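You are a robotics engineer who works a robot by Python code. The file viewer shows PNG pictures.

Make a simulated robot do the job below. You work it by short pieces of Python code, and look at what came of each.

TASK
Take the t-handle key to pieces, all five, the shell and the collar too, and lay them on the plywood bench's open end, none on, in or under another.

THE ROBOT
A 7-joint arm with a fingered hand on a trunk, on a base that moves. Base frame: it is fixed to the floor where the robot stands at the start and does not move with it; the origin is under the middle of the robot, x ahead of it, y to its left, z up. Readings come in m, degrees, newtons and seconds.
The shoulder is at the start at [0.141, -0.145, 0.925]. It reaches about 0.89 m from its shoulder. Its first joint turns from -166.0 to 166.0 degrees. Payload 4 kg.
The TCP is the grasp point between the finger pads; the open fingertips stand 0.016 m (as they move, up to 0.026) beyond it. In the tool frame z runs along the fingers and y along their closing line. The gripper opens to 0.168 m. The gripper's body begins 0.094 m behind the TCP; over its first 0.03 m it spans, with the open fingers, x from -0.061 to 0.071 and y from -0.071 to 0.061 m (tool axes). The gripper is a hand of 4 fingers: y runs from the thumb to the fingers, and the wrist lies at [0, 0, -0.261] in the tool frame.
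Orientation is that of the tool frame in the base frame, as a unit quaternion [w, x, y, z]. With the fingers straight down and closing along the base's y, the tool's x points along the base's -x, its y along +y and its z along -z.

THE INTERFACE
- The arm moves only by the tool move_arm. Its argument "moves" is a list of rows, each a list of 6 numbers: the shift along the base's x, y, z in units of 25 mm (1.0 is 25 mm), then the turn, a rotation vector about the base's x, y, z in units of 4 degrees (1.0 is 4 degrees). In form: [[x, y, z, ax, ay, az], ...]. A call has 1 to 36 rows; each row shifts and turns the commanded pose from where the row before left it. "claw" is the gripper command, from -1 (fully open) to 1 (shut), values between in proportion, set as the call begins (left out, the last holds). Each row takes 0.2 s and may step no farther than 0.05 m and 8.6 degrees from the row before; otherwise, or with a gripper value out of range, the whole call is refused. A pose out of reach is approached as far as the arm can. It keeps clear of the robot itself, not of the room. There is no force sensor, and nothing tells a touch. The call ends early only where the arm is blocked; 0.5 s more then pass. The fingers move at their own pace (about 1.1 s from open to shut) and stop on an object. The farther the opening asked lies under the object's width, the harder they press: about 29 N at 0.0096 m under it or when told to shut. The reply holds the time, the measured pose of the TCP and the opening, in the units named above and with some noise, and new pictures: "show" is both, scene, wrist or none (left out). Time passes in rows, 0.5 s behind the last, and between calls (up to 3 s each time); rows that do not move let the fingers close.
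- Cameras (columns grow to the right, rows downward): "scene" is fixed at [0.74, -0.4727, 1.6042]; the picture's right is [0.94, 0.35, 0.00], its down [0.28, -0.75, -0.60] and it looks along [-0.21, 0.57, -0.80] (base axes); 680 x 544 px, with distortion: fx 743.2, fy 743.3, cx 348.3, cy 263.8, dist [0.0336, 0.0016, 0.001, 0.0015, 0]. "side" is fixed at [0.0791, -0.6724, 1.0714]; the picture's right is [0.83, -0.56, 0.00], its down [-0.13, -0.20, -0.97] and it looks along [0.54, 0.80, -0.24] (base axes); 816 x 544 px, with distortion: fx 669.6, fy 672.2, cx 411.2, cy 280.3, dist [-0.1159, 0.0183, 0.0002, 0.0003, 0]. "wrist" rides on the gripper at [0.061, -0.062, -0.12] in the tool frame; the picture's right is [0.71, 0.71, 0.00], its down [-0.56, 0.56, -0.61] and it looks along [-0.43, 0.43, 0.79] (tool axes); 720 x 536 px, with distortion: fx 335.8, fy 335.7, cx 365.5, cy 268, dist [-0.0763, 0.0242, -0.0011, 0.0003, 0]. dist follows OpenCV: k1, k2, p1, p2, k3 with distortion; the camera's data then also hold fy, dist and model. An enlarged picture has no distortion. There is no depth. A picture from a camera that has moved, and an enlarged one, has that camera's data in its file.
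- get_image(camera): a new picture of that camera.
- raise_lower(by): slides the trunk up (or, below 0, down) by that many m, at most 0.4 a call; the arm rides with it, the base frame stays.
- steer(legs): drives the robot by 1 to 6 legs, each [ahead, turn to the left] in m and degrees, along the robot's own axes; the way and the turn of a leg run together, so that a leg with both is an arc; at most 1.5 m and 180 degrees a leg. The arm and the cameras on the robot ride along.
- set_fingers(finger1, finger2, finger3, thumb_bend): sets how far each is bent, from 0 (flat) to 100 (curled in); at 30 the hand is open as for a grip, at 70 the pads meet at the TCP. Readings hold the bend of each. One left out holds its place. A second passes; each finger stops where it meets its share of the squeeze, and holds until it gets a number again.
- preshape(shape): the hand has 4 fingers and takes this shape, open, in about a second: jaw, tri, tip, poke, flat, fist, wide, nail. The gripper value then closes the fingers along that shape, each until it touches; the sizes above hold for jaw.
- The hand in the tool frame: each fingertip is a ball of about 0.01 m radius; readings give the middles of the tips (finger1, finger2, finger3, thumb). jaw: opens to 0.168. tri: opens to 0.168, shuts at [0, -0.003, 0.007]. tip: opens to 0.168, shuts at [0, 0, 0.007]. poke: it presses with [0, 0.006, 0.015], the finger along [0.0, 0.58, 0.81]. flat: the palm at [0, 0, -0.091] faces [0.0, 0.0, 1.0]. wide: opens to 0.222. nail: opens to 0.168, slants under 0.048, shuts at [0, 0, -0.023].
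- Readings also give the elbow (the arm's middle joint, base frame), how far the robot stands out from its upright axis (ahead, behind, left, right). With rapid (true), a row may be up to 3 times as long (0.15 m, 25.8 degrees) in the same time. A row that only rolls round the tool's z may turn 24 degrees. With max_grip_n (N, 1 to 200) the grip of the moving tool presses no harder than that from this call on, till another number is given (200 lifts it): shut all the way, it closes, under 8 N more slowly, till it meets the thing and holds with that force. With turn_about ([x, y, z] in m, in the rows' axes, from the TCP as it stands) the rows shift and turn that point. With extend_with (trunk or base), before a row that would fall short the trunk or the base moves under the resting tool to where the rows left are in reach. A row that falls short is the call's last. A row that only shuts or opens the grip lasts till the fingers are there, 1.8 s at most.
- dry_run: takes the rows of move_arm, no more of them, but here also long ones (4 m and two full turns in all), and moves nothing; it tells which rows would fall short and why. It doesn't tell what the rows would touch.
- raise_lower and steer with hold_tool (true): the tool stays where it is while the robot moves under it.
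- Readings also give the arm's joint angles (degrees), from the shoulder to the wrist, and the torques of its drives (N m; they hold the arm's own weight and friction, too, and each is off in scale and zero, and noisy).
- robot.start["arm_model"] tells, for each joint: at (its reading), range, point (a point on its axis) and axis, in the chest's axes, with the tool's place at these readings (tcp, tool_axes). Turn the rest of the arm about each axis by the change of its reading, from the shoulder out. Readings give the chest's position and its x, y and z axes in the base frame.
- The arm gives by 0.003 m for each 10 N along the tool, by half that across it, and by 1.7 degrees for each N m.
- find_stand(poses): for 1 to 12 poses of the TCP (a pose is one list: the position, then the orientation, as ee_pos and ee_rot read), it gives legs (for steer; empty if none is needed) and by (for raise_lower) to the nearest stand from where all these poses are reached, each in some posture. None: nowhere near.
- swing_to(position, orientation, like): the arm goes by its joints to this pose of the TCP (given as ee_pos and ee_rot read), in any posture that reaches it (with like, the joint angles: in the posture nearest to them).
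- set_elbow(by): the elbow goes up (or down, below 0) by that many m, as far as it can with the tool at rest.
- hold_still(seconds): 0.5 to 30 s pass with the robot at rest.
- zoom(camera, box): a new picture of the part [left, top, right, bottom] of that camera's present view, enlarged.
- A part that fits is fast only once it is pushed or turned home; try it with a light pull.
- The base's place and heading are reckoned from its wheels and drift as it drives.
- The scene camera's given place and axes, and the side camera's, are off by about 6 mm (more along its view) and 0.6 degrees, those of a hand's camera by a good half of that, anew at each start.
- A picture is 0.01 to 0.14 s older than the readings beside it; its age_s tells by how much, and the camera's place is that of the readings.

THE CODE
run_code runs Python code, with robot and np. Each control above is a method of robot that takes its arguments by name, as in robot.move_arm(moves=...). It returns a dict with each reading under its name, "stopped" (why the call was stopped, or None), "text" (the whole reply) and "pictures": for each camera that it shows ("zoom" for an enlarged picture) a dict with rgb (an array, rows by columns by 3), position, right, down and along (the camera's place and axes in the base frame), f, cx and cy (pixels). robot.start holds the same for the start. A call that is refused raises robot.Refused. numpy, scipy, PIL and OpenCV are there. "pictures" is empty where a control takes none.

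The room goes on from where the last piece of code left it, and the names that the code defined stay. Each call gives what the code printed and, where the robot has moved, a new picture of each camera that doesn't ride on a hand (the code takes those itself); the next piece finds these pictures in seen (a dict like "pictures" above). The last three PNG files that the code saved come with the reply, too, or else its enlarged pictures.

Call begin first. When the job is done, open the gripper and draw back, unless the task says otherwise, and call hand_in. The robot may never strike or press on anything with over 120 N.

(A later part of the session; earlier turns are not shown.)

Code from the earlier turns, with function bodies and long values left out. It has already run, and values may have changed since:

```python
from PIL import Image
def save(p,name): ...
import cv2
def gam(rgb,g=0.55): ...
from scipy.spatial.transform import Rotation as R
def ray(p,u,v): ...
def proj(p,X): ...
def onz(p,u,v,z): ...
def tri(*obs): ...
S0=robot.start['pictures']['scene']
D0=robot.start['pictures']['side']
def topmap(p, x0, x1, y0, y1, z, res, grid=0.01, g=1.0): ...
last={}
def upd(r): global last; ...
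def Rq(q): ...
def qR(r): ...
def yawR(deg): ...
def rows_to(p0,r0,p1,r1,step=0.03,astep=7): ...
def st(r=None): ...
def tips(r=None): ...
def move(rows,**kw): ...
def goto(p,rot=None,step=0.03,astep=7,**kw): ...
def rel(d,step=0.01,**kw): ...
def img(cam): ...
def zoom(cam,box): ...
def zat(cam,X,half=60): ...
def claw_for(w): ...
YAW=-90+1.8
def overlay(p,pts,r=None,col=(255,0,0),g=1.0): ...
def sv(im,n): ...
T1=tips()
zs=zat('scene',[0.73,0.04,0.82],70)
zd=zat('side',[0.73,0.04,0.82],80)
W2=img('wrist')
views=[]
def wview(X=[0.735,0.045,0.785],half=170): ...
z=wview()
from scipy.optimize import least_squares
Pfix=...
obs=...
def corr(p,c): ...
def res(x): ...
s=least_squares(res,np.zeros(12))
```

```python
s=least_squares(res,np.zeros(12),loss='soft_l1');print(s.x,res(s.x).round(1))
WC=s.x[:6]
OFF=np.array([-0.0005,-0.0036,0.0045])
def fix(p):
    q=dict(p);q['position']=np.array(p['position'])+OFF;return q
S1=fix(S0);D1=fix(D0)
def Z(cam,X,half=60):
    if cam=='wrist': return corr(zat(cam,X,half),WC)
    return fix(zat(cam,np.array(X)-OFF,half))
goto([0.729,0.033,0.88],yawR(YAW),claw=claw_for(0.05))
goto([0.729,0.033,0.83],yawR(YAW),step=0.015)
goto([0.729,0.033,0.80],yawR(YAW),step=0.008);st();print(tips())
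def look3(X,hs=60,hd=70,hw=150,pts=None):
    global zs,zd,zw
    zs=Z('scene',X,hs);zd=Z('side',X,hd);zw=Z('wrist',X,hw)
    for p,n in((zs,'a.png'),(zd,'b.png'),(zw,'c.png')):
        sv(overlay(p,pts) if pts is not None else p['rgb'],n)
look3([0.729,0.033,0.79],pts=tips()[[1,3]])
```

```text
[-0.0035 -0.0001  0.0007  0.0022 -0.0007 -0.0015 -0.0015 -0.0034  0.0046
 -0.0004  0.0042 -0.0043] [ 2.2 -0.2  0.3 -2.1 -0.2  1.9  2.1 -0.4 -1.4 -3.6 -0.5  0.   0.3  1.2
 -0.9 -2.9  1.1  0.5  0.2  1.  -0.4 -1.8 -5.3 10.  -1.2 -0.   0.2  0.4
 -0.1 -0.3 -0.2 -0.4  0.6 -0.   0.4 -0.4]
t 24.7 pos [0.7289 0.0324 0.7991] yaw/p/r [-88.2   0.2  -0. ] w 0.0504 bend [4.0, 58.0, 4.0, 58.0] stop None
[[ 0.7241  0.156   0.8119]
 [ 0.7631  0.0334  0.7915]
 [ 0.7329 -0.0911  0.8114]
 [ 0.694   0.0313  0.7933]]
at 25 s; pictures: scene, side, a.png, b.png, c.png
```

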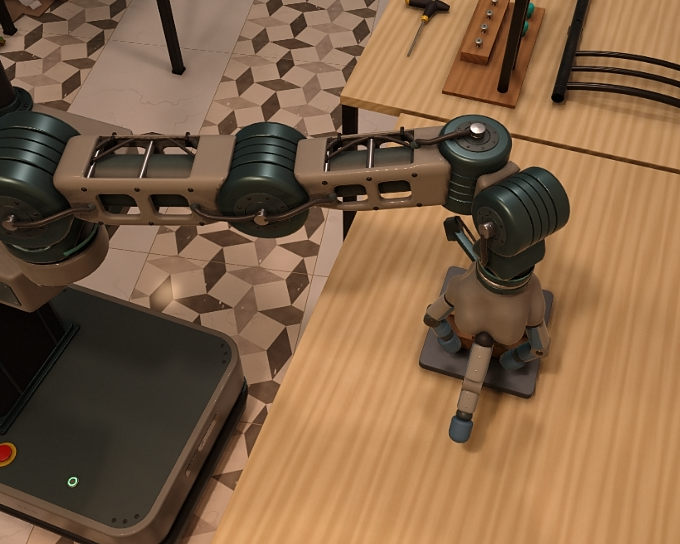

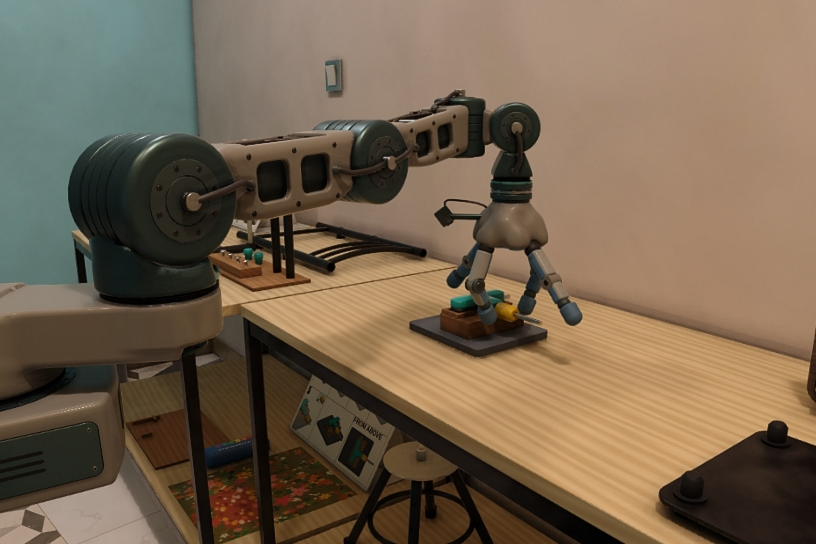

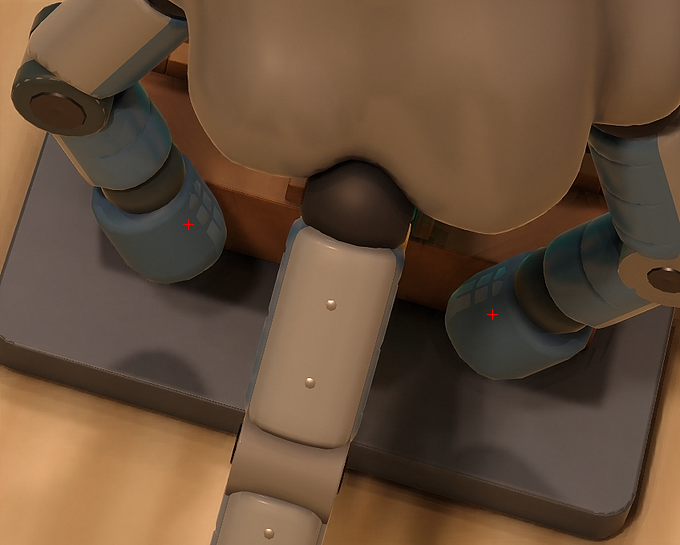

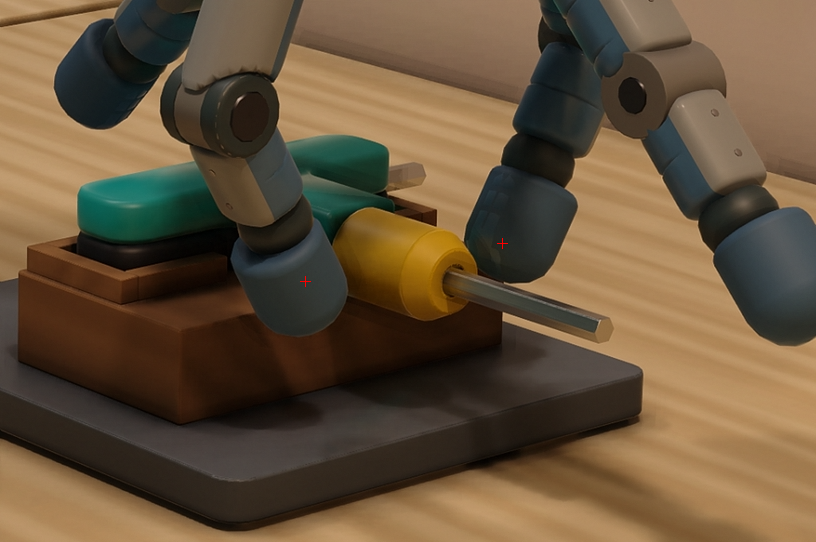

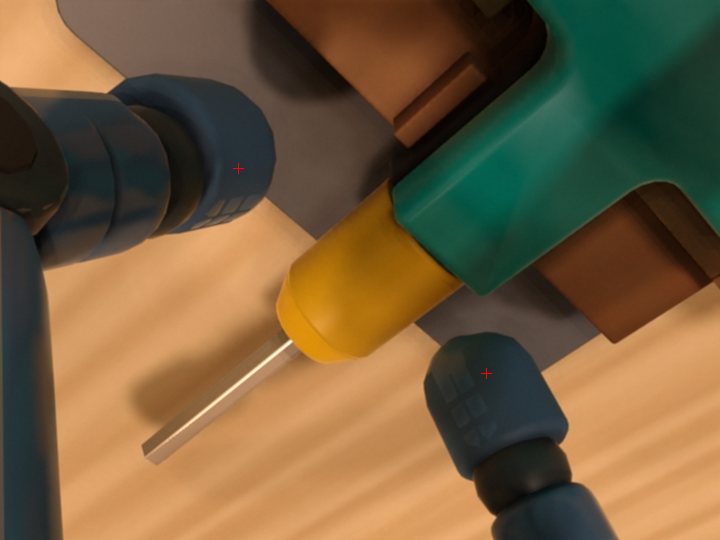

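```python
ZR=[[0.]*6]
move(ZR,claw=claw_for(0.032))
move(ZR*3,claw=1,max_grip_n=25);st();print(tips()[[1,3]]);print(last['joint torques'])
AX=np.array([np.sin(np.radians(1.9)),-np.cos(np.radians(1.9)),0])
for i in range(2):
    rel(AX*0.004,step=0.002);st();print(last['joint torques'])
look3([0.729,0.033,0.79])
```

```text
t 27.7 pos [0.7289 0.0324 0.7991] yaw/p/r [-88.2   0.2  -0. ] w 0.0195 bend [17.0, 66.0, 17.0, 65.0] stop None
[[0.7461 0.0332 0.7938]
 [0.7101 0.0323 0.7933]]
[0.24, -0.1, -23.57, -8.07, 0.02, 0.07, -0.01]
t 28.3 pos [0.7291 0.0302 0.7989] yaw/p/r [-87.9   0.1   0.1] w 0.0195 bend [26.0, 66.0, 26.0, 65.0] stop None
[2.51, 0.8, -22.86, -7.86, 0.29, -0.16, -0.01]
t 29.1 pos [0.7293 0.0298 0.7988] yaw/p/r [-87.7   0.2   0.2] w 0.0193 bend [27.0, 66.0, 27.0, 65.0] stop None
[4.05, 2.6, -22.41, -7.71, 0.31, -0.57, 0.03]
at 29 s; pictures: scene, side, a.png, b.png, c.png
```

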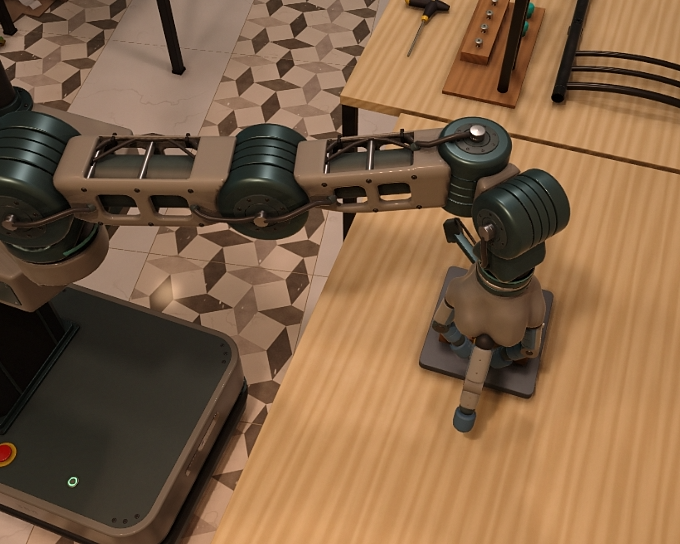

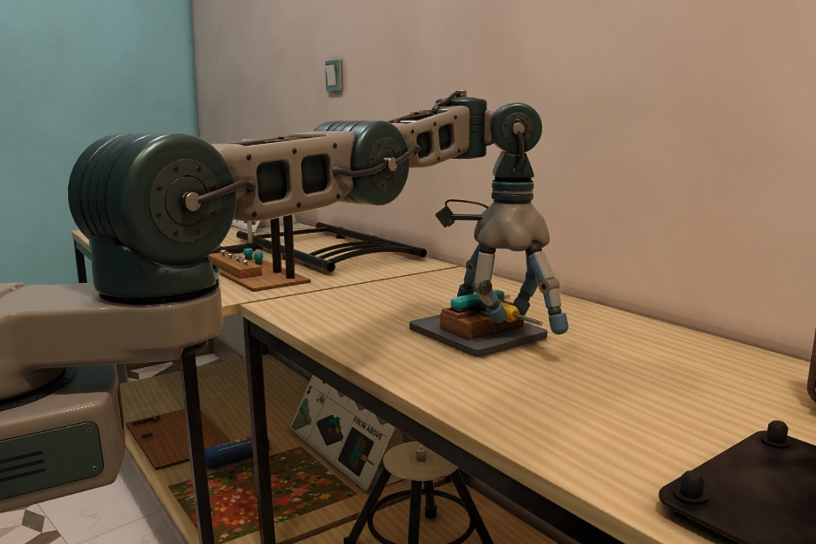

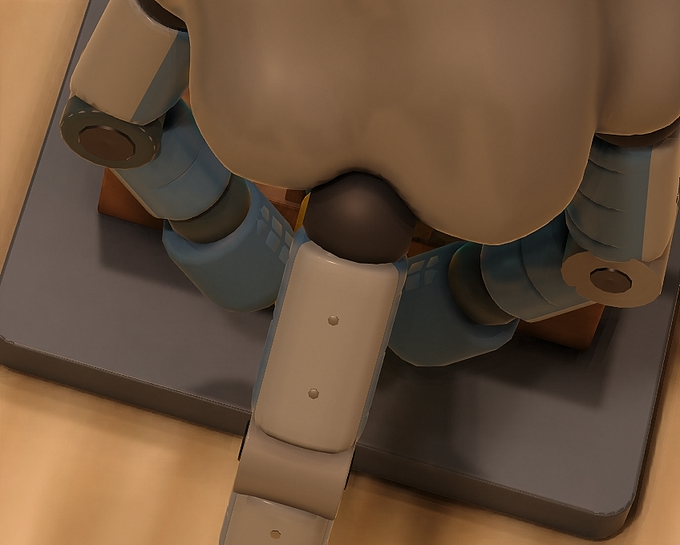

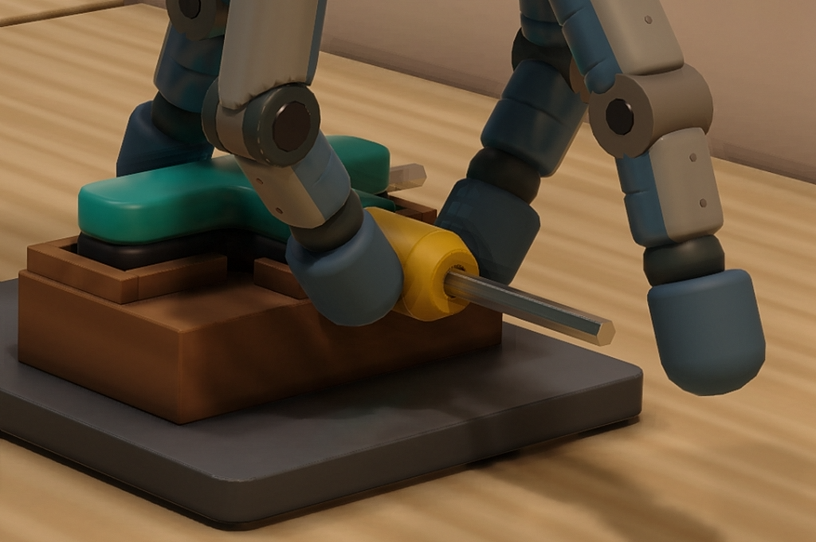

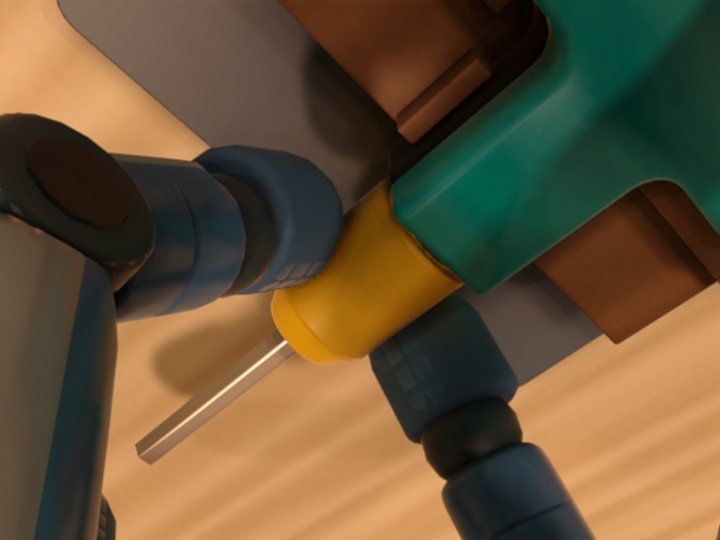

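```python
print(tips())
rel(-AX*0.004,step=0.002);st();print(last['joint torques'])
r=upd(robot.set_fingers(finger1=0,finger3=0));print(r['text']);print(tips())
look3([0.729,0.05,0.79],hs=70,hd=80,hw=200)
```

```text
[[ 0.7259  0.1275  0.7939]
 [ 0.7465  0.0308  0.7935]
 [ 0.7332 -0.0674  0.7939]
 [ 0.7111  0.0292  0.794 ]]
t 30.0 pos [0.7293 0.03   0.7986] yaw/p/r [-88.1   0.1   0.1] w 0.0193 bend [27.0, 66.0, 27.0, 65.0] stop None
[3.15, 1.26, -23.03, -7.48, 0.28, -0.36, -0.01]
time: 31.0
ee_pos: [0.7292, 0.03, 0.7987]
ee_rot: [-0.001, 0.695, 0.719, 0.0]
gripper_width: 0.1109
shape: fingers
bend: [6.0, 66.0, 6.0, 65.0]
fingertips: [[0.1223, -0.0006, -0.013], [0.0003, 0.0172, 0.0053], [-0.1229, -0.0005, -0.013], [0.0008, -0.018, 0.0059]]
joint angles: [22.8, -39.6, 79.0, 10.9, 52.6, 90.2, -37.8]
joint torques: [2.7, 1.23, -22.83, -7.35, 0.24, -0.24, 0.02]
elbow: [0.4672, 0.0097, 1.0246]
trunk travel left (down, up): [-0.493, 0.097]
robot x, y, heading: [-0.0003, -0.0027, -0.0]
stands out: [0.798, 0.255, 0.267, 0.267]
chest position: [0.0002, 0.0003, 1.0081]
chest axes: [[1.0, 0.0001, -0.0002], [-0.0001, 1.0, -0.0004], [0.0002, 0.0004, 1.0]]
[[ 0.7245  0.1522  0.8119]
 [ 0.7464  0.0309  0.7934]
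 [ 0.7329 -0.0929  0.8115]
 [ 0.7112  0.0302  0.7928]]
at 31 s; pictures: scene, side, a.png, b.png, c.png
```

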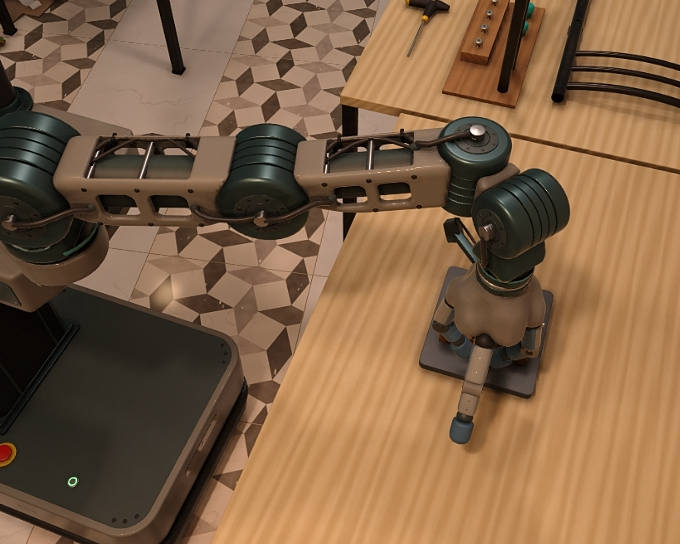

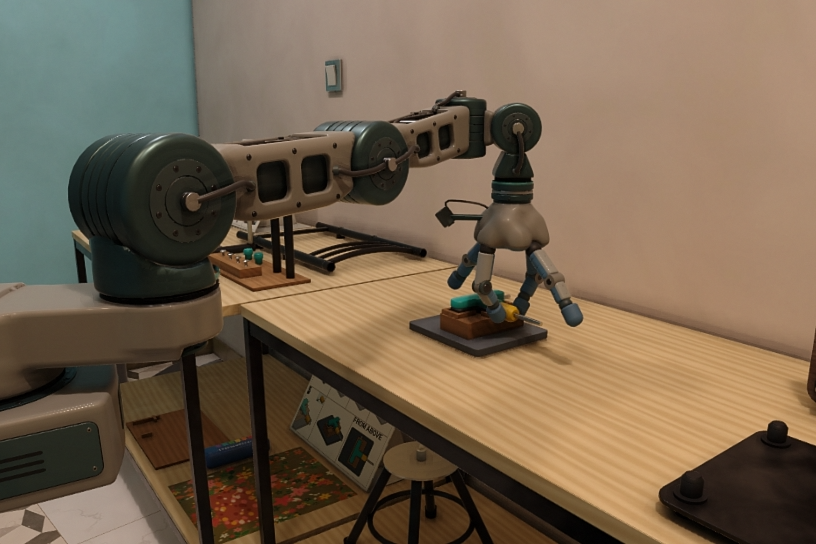

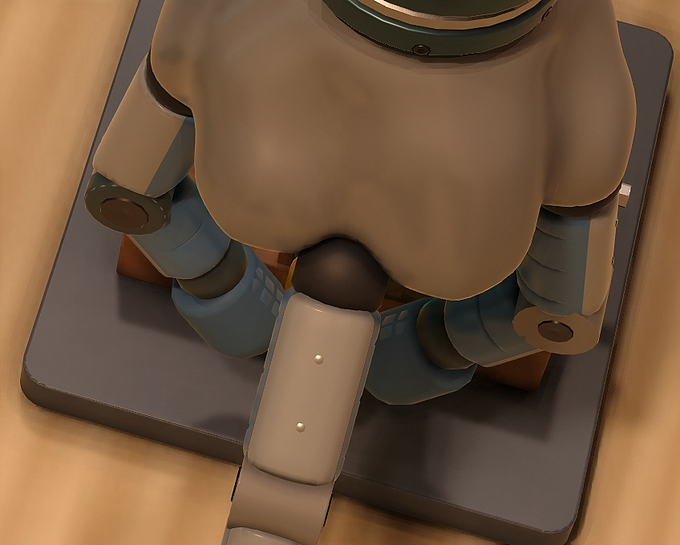

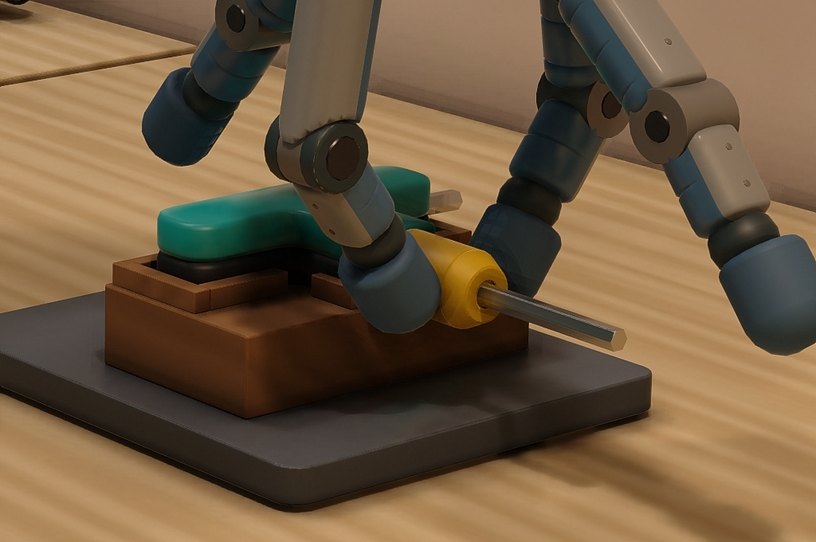

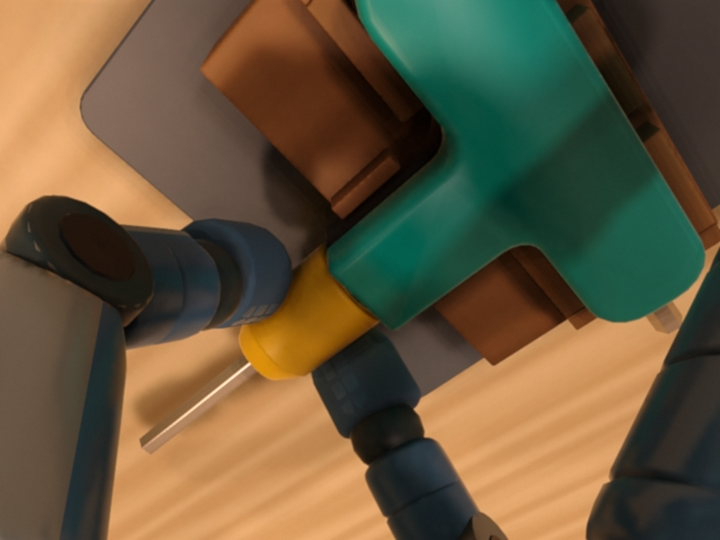

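```python
for i in range(5):
    rel(AX*0.003,step=0.0015);st();print(last['joint torques'])
    if last['joint torques'][0]>12: break
look3([0.729,0.05,0.79],hs=70,hd=80,hw=200)
```

```text
t 31.6 pos [0.7289 0.0297 0.7987] yaw/p/r [-87.9   0.   -0. ] w 0.1138 bend [1.0, 66.0, 1.0, 65.0] stop None
[4.16, 2.57, -21.96, -7.1, 0.39, -0.32, 0.01]
t 32.4 pos [0.7289 0.0219 0.7982] yaw/p/r [-88.2   0.   -0. ] w 0.1138 bend [1.0, 66.0, 1.0, 65.0] stop None
[0.89, -0.24, -22.3, -7.25, 0.23, 0.33, -0.04]
t 33.0 pos [0.729  0.0204 0.7991] yaw/p/r [-88.2   0.1   0.1] w 0.1138 bend [1.0, 66.0, 1.0, 65.0] stop None
[0.51, -0.04, -22.41, -7.68, 0.13, 0.23, -0.03]
t 33.8 pos [0.7296 0.0165 0.7992] yaw/p/r [-88.2   0.1   0.1] w 0.1138 bend [1.0, 66.0, 1.0, 65.0] stop None
[-0.13, 0.13, -23.67, -7.63, -0.04, 0.04, 0.04]
t 34.5 pos [0.7296 0.0142 0.7994] yaw/p/r [-88.2   0.1   0.1] w 0.1138 bend [1.0, 66.0, 1.0, 65.0] stop None
[0.49, 0.02, -23.28, -7.9, -0.02, 0.09, -0.02]
at 35 s; pictures: scene, side, a.png, b.png, c.png
```

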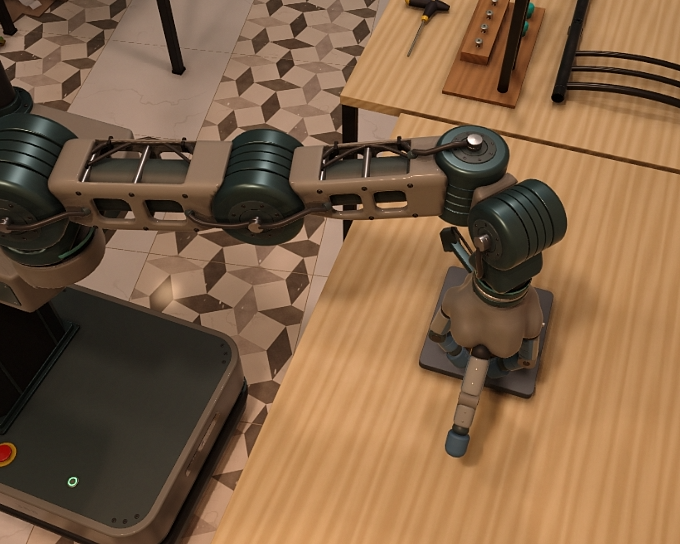

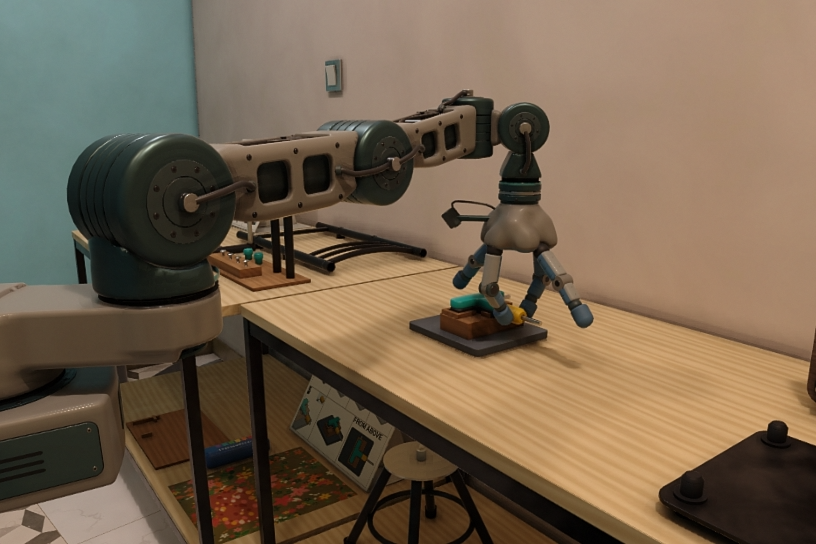

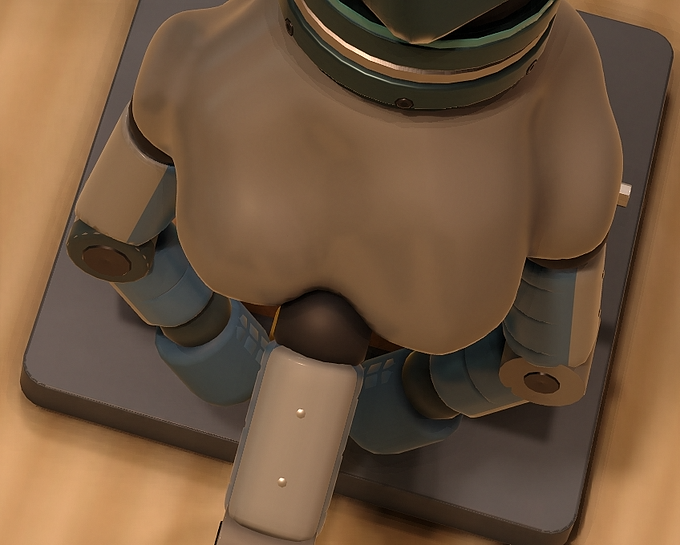

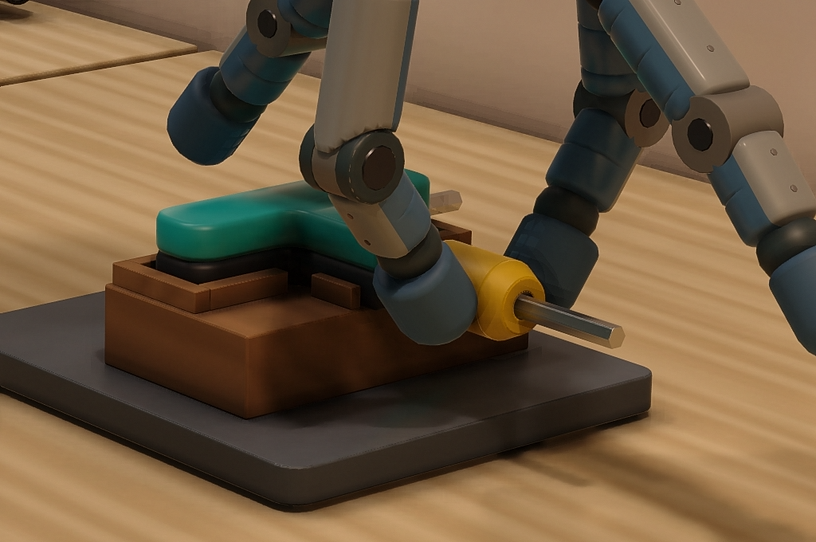

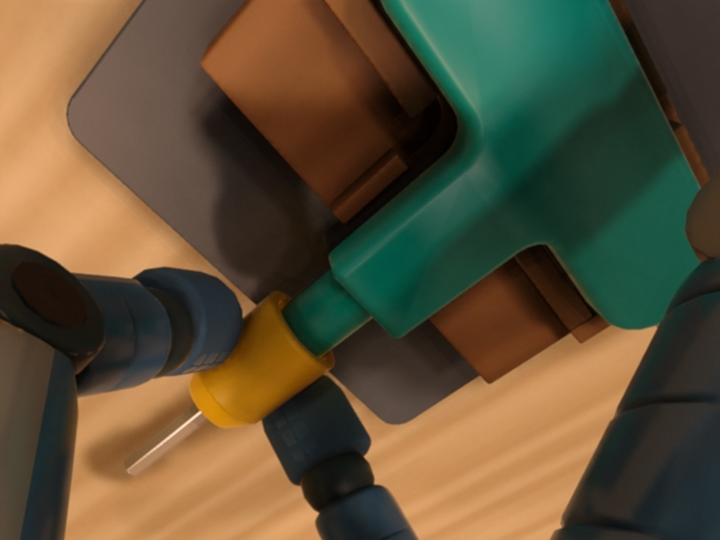

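```python
print(tips())
def fing(**kw):
    r=upd(robot.set_fingers(**kw));st();return r
fing(finger2=61,thumb_bend=61)
TX=np.array([np.cos(np.radians(1.9)),np.sin(np.radians(1.9)),0])
move([list(map(float,np.r_[0,0,0,TX*7/4/4]))]*4,turn_about=[0,0,-0.006]);st();print(tips())
look3([0.729,0.03,0.79],hs=70,hd=90,hw=150)
```

```text
[[ 0.7258  0.1403  0.8148]
 [ 0.7468  0.015   0.7941]
 [ 0.7337 -0.1118  0.8142]
 [ 0.7116  0.0144  0.7935]]
t 35.8 pos [0.7295 0.0142 0.7995] yaw/p/r [-88.2   0.1   0.1] w 0.1158 bend [1.0, 61.0, 1.0, 61.0] stop None
t 37.0 pos [0.73   0.0116 0.8   ] yaw/p/r [-88.3   0.2   7.1] w 0.1158 bend [1.0, 61.0, 1.0, 61.0] stop None
[[ 0.7264  0.1349  0.8306]
 [ 0.7603  0.0133  0.7927]
 [ 0.734  -0.1152  0.7994]
 [ 0.7016  0.0111  0.7943]]
at 37 s; pictures: scene, side, a.png, b.png, c.png
```

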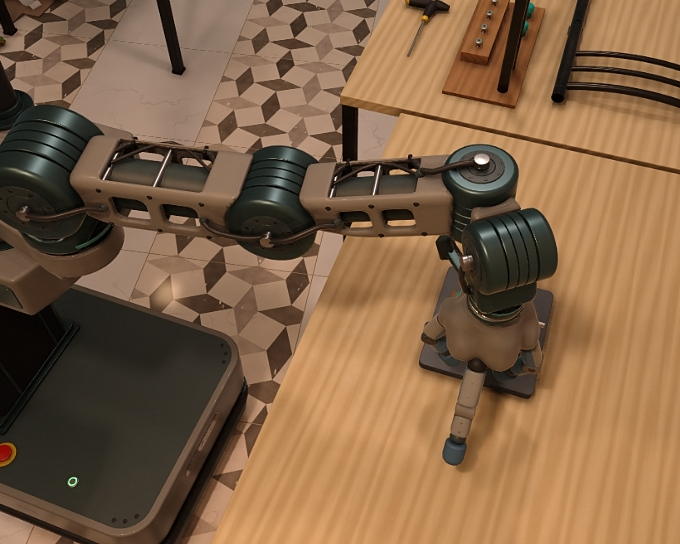

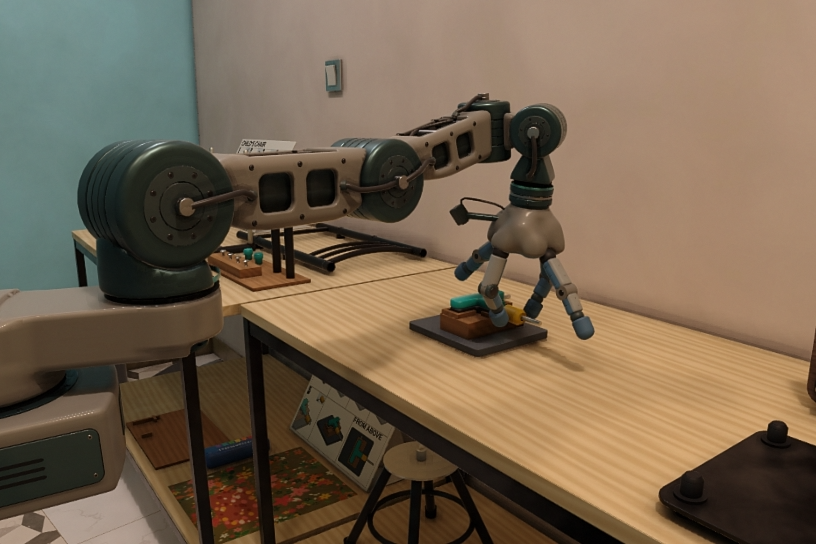

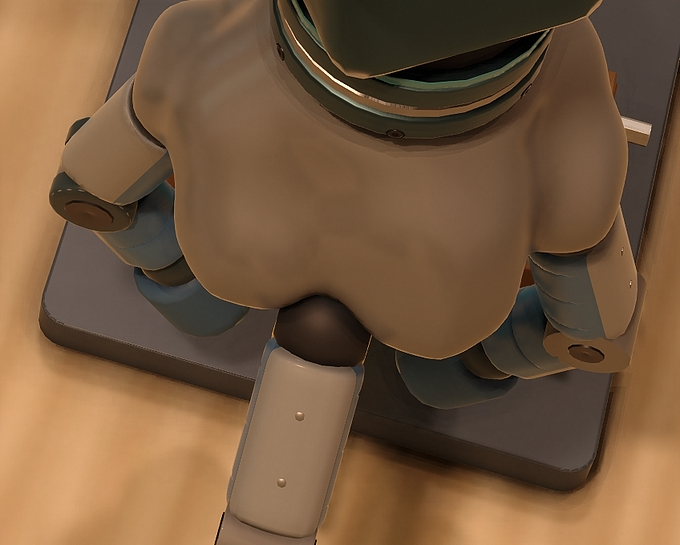

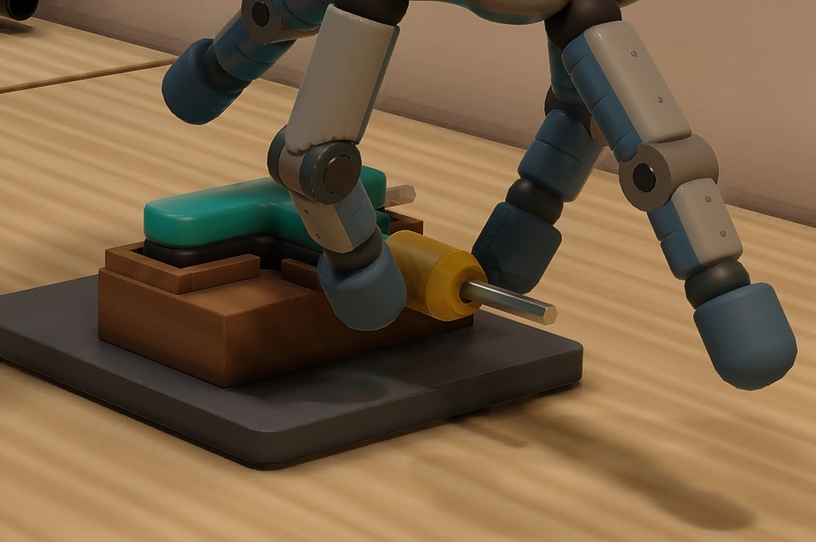

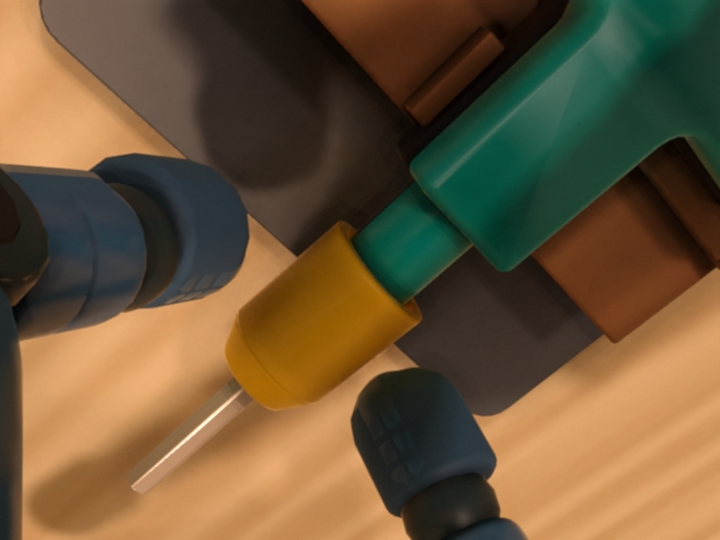

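```python
rel([-0.0003,0.003,-0.0008],step=0.002,max_grip_n=15);st()
fing(finger2=75,thumb_bend=75);print(tips());print(last['joint torques'])
for i in range(3):
    rel(AX*0.01,step=0.003);st();print(last['joint torques'])
    if last['joint torques'][0]>5: break
look3([0.729,0.01,0.79],hs=70,hd=90,hw=150)
```

```text
t 37.9 pos [0.73   0.0164 0.7973] yaw/p/r [-88.2   0.3   6.9] w 0.1158 bend [1.0, 61.0, 1.0, 61.0] stop None
t 39.2 pos [0.7296 0.0167 0.7977] yaw/p/r [-88.2   0.3   6.9] w 0.1138 bend [1.0, 63.0, 1.0, 69.0] stop None
[[ 0.7259  0.1401  0.8279]
 [ 0.7528  0.0182  0.7898]
 [ 0.7338 -0.1101  0.7975]
 [ 0.7148  0.0174  0.7896]]
[0.28, 0.07, -23.19, -7.55, -0.16, -0.08, 0.06]
t 40.4 pos [0.7303 0.0059 0.7967] yaw/p/r [-88.3   0.5   6.9] w 0.1137 bend [1.0, 63.0, 1.0, 69.0] stop None
[0.68, -0.41, -23.25, -7.77, -0.01, -0.01, -0.05]
t 41.5 pos [ 0.7306 -0.0042  0.7973] yaw/p/r [-88.2   0.4   6.9] w 0.1137 bend [1.0, 63.0, 1.0, 69.0] stop None
[0.55, 0.0, -22.54, -7.84, -0.07, 0.12, -0.02]
t 42.8 pos [ 0.7292 -0.0145  0.7976] yaw/p/r [-88.2   0.4   6.9] w 0.1137 bend [1.0, 63.0, 1.0, 69.0] stop None
[0.28, 0.02, -22.38, -7.68, -0.09, 0.11, -0.02]
at 43 s; pictures: scene, side, a.png, b.png, c.png
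```

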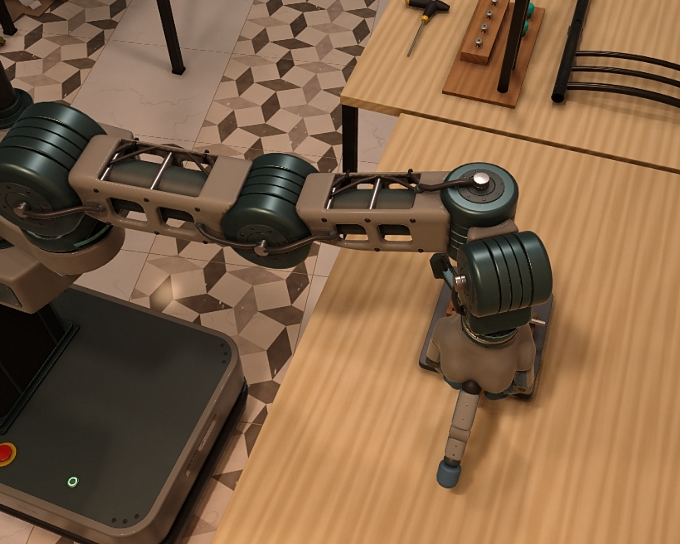

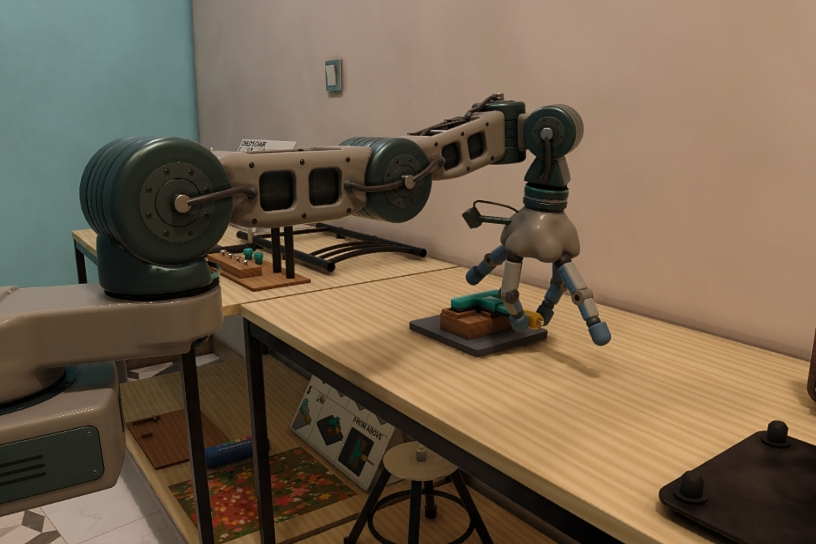

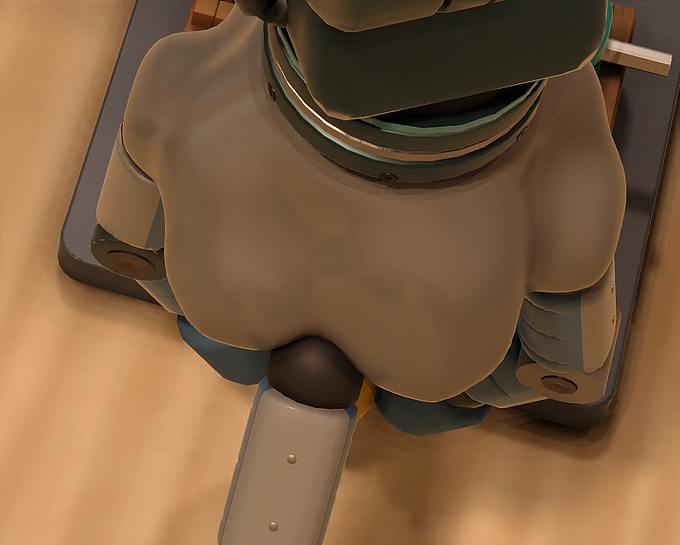

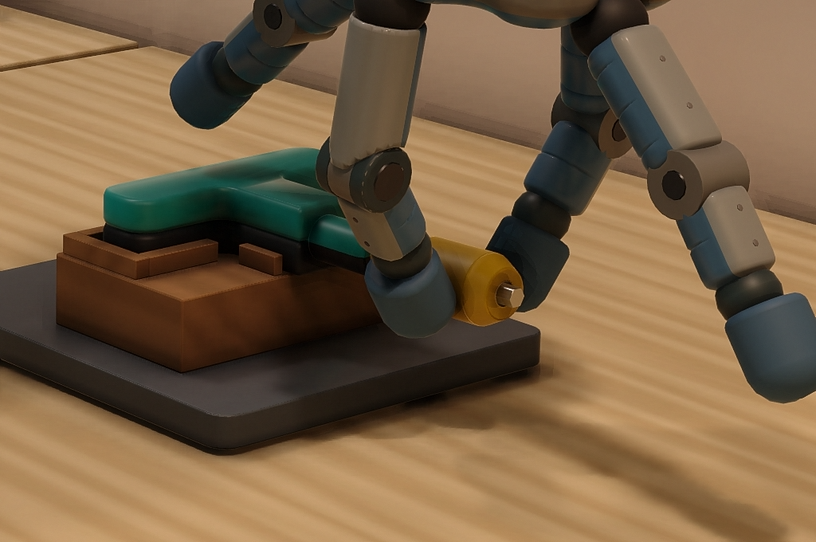

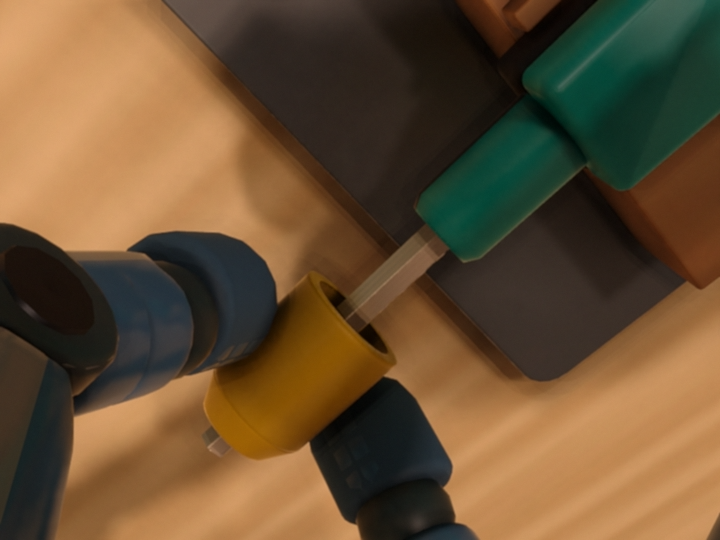

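```python
rel(AX*0.048,step=0.004);st()
look3([0.729,-0.02,0.79],hs=90,hd=100,hw=200)
print(tips())
```

```text
t 45.7 pos [ 0.7316 -0.0614  0.7979] yaw/p/r [-88.2   0.4   6.9] w 0.1137 bend [1.0, 63.0, 1.0, 69.0] stop None
[[ 0.7277  0.062   0.8281]
 [ 0.7548 -0.0599  0.79  ]
 [ 0.736  -0.1882  0.7977]
 [ 0.7174 -0.0616  0.7905]]
at 46 s; pictures: scene, side, a.png, b.png, c.png
```

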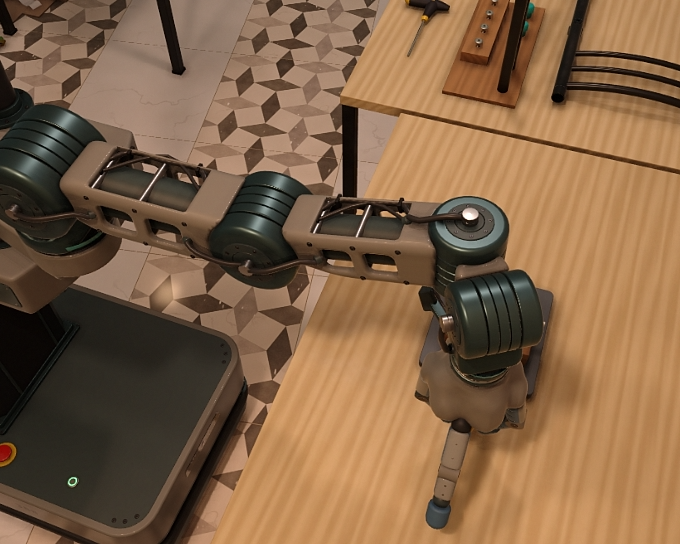

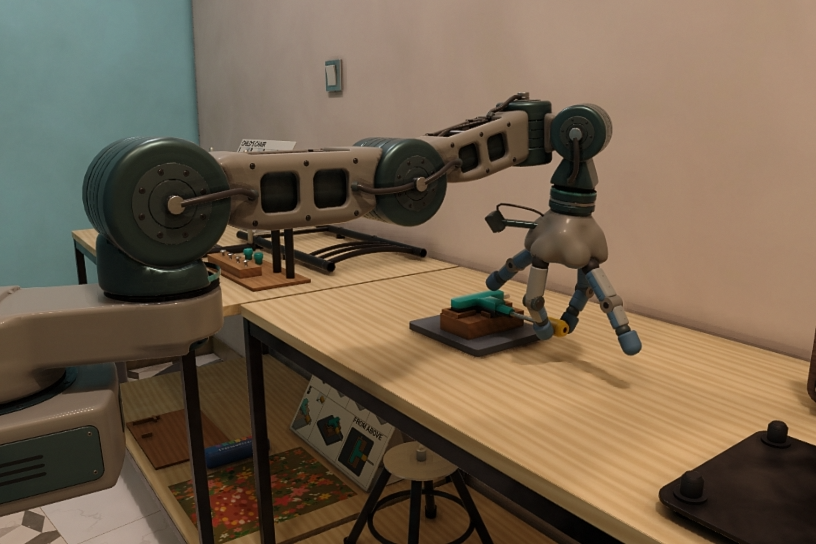

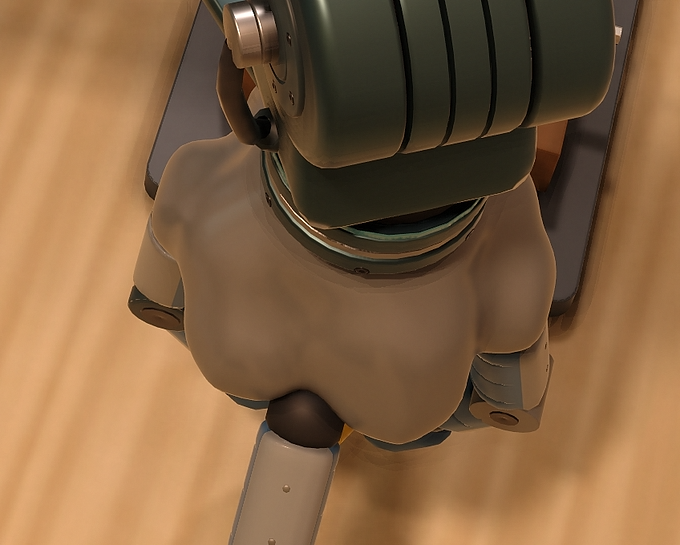

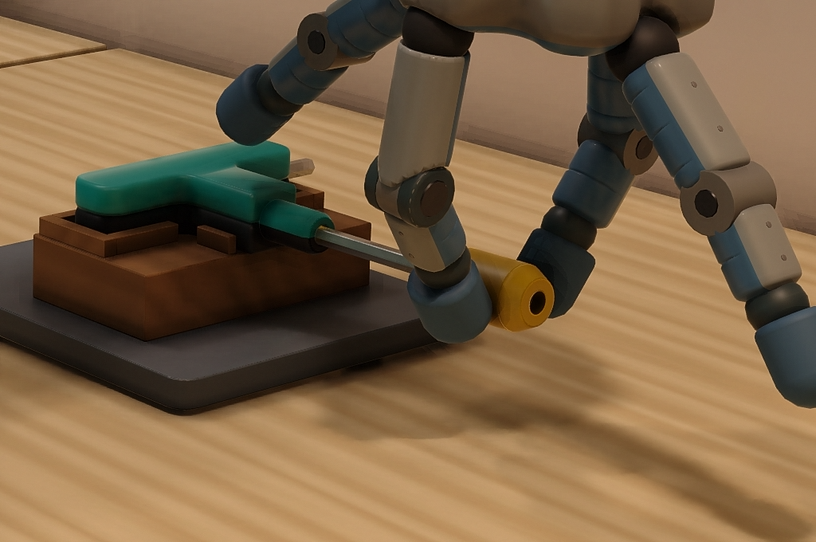

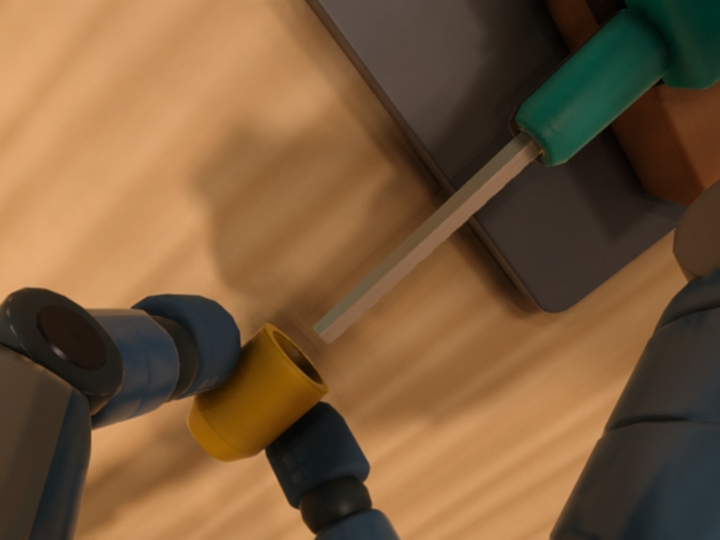

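```python
rel(AX*0.01,step=0.005)
rel([0,0,0.08],step=0.02);st()
Rc=Rq(last['ee_rot'])
Rp=R.from_euler('z',88,degrees=True)*Rc
goto([0.62,0.0,0.89],R.from_euler('z',44,degrees=True)*Rc,step=0.02,astep=5)
goto([0.60,0.235,0.87],Rp,step=0.02,astep=5)
goto([0.60,0.235,0.785],Rp,step=0.015);st();print(tips());print(last['joint angles'],last['joint torques'])
look3([0.60,0.235,0.76],hs=70,hd=60,hw=150)
```

```text
t 47.8 pos [ 0.7316 -0.0723  0.8778] yaw/p/r [-88.2   0.3   6.7] w 0.1137 bend [1.0, 63.0, 1.0, 69.0] stop None
t 54.6 pos [0.6007 0.2337 0.7827] yaw/p/r [-0.1  7.   0. ] w 0.1137 bend [1.0, 63.0, 1.0, 69.0] stop None
[[0.4773 0.2341 0.8132]
 [0.6    0.257  0.7748]
 [0.7276 0.2336 0.7822]
 [0.6004 0.2195 0.7753]]
[26.4, -69.3, 79.4, 12.6, 55.9, 95.6, -102.8] [-0.01, -0.29, -22.69, -7.97, 0.11, 0.17, 0.02]
at 55 s; pictures: scene, side, a.png, b.png, c.png
```

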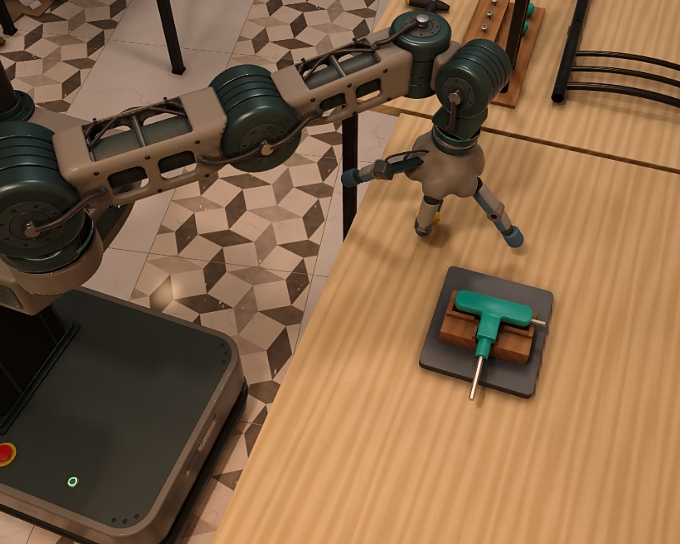

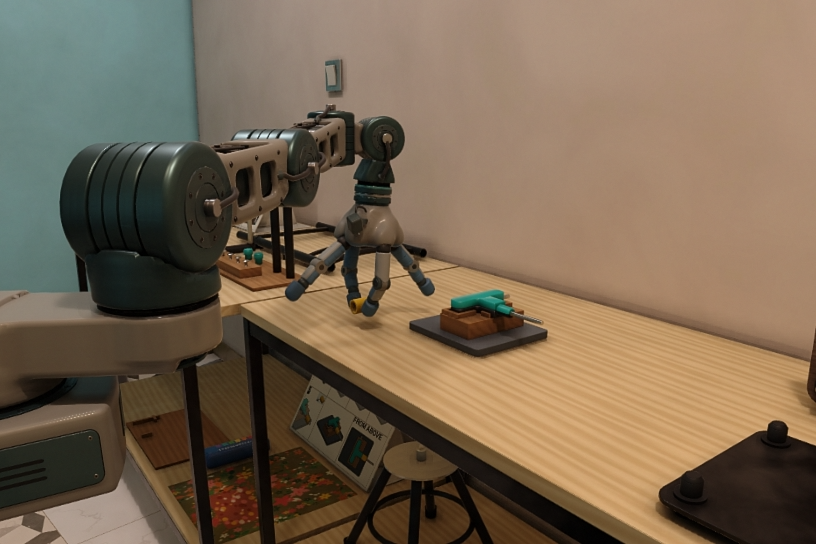

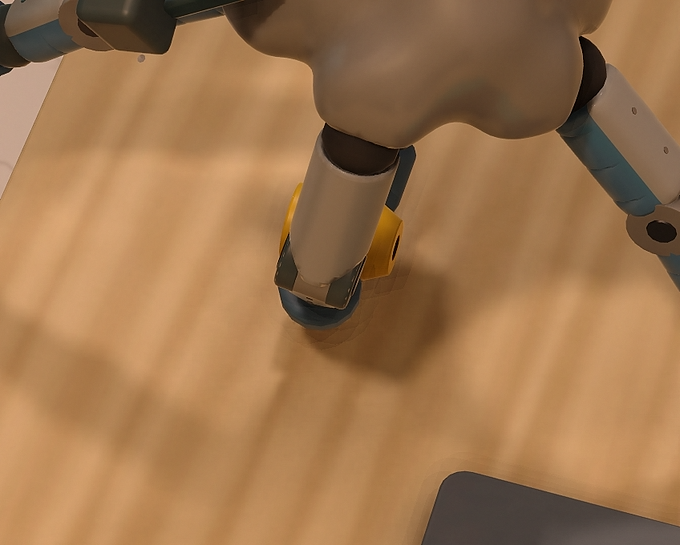

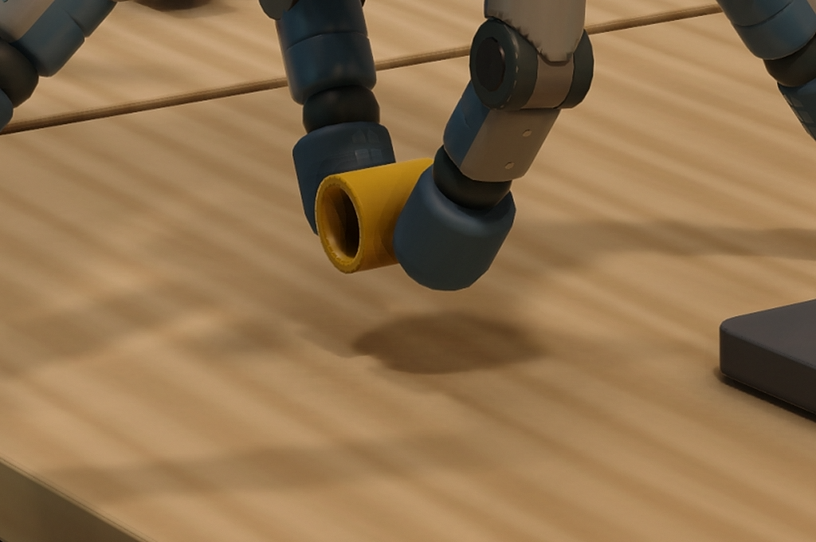

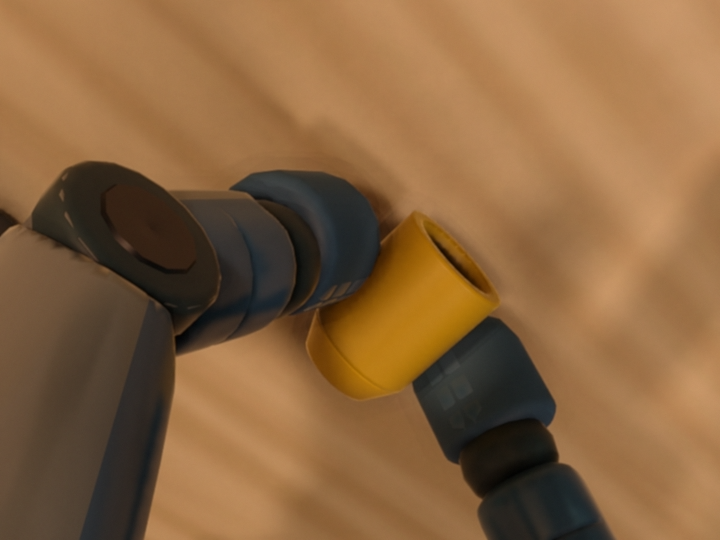

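```python
rel([0,0,-0.014],step=0.004);st();print(last['joint torques'])
def touch_down(n,dz=0.0015,thr=2.0):
    t0=last['joint torques'][2]
    for i in range(n):
        rel([0,0,-dz],step=dz);print(last['ee_pos'],last['joint torques'])
        if last['joint torques'][2]-t0>thr: print('touch');break
touch_down(9)
look3([0.60,0.235,0.755],hs=70,hd=50,hw=150)
```

```text
t 55.8 pos [0.6001 0.2335 0.77  ] yaw/p/r [-0.1  7.   0. ] w 0.1137 bend [1.0, 63.0, 1.0, 69.0] stop None
[0.22, 0.33, -22.55, -8.01, -0.04, 0.1, -0.02]
[0.6013, 0.2342, 0.7684] [-0.02, -0.02, -22.9, -8.03, 0.1, 0.13, 0.0]
[0.6011, 0.2328, 0.7678] [0.47, -0.03, -22.93, -7.92, -0.02, 0.16, -0.04]
[0.6007, 0.233, 0.7658] [0.22, 0.0, -22.81, -8.02, 0.07, 0.13, -0.01]
[0.6004, 0.2327, 0.7623] [0.05, -0.07, -22.81, -8.04, 0.08, 0.13, -0.01]
[0.5995, 0.2335, 0.7611] [0.45, -0.18, -23.16, -7.8, 0.06, 0.12, -0.02]
[0.6006, 0.2312, 0.7609] [0.34, -0.12, -22.95, -7.91, -0.01, 0.16, -0.01]
[0.6008, 0.2321, 0.7606] [0.52, -0.37, -21.22, -7.05, 0.1, 0.1, -0.06]
[0.6007, 0.2323, 0.7605] [-0.14, 0.2, -19.9, -6.31, -0.05, 0.08, 0.02]
touch
at 59 s; pictures: scene, side, a.png, b.png, c.png
```

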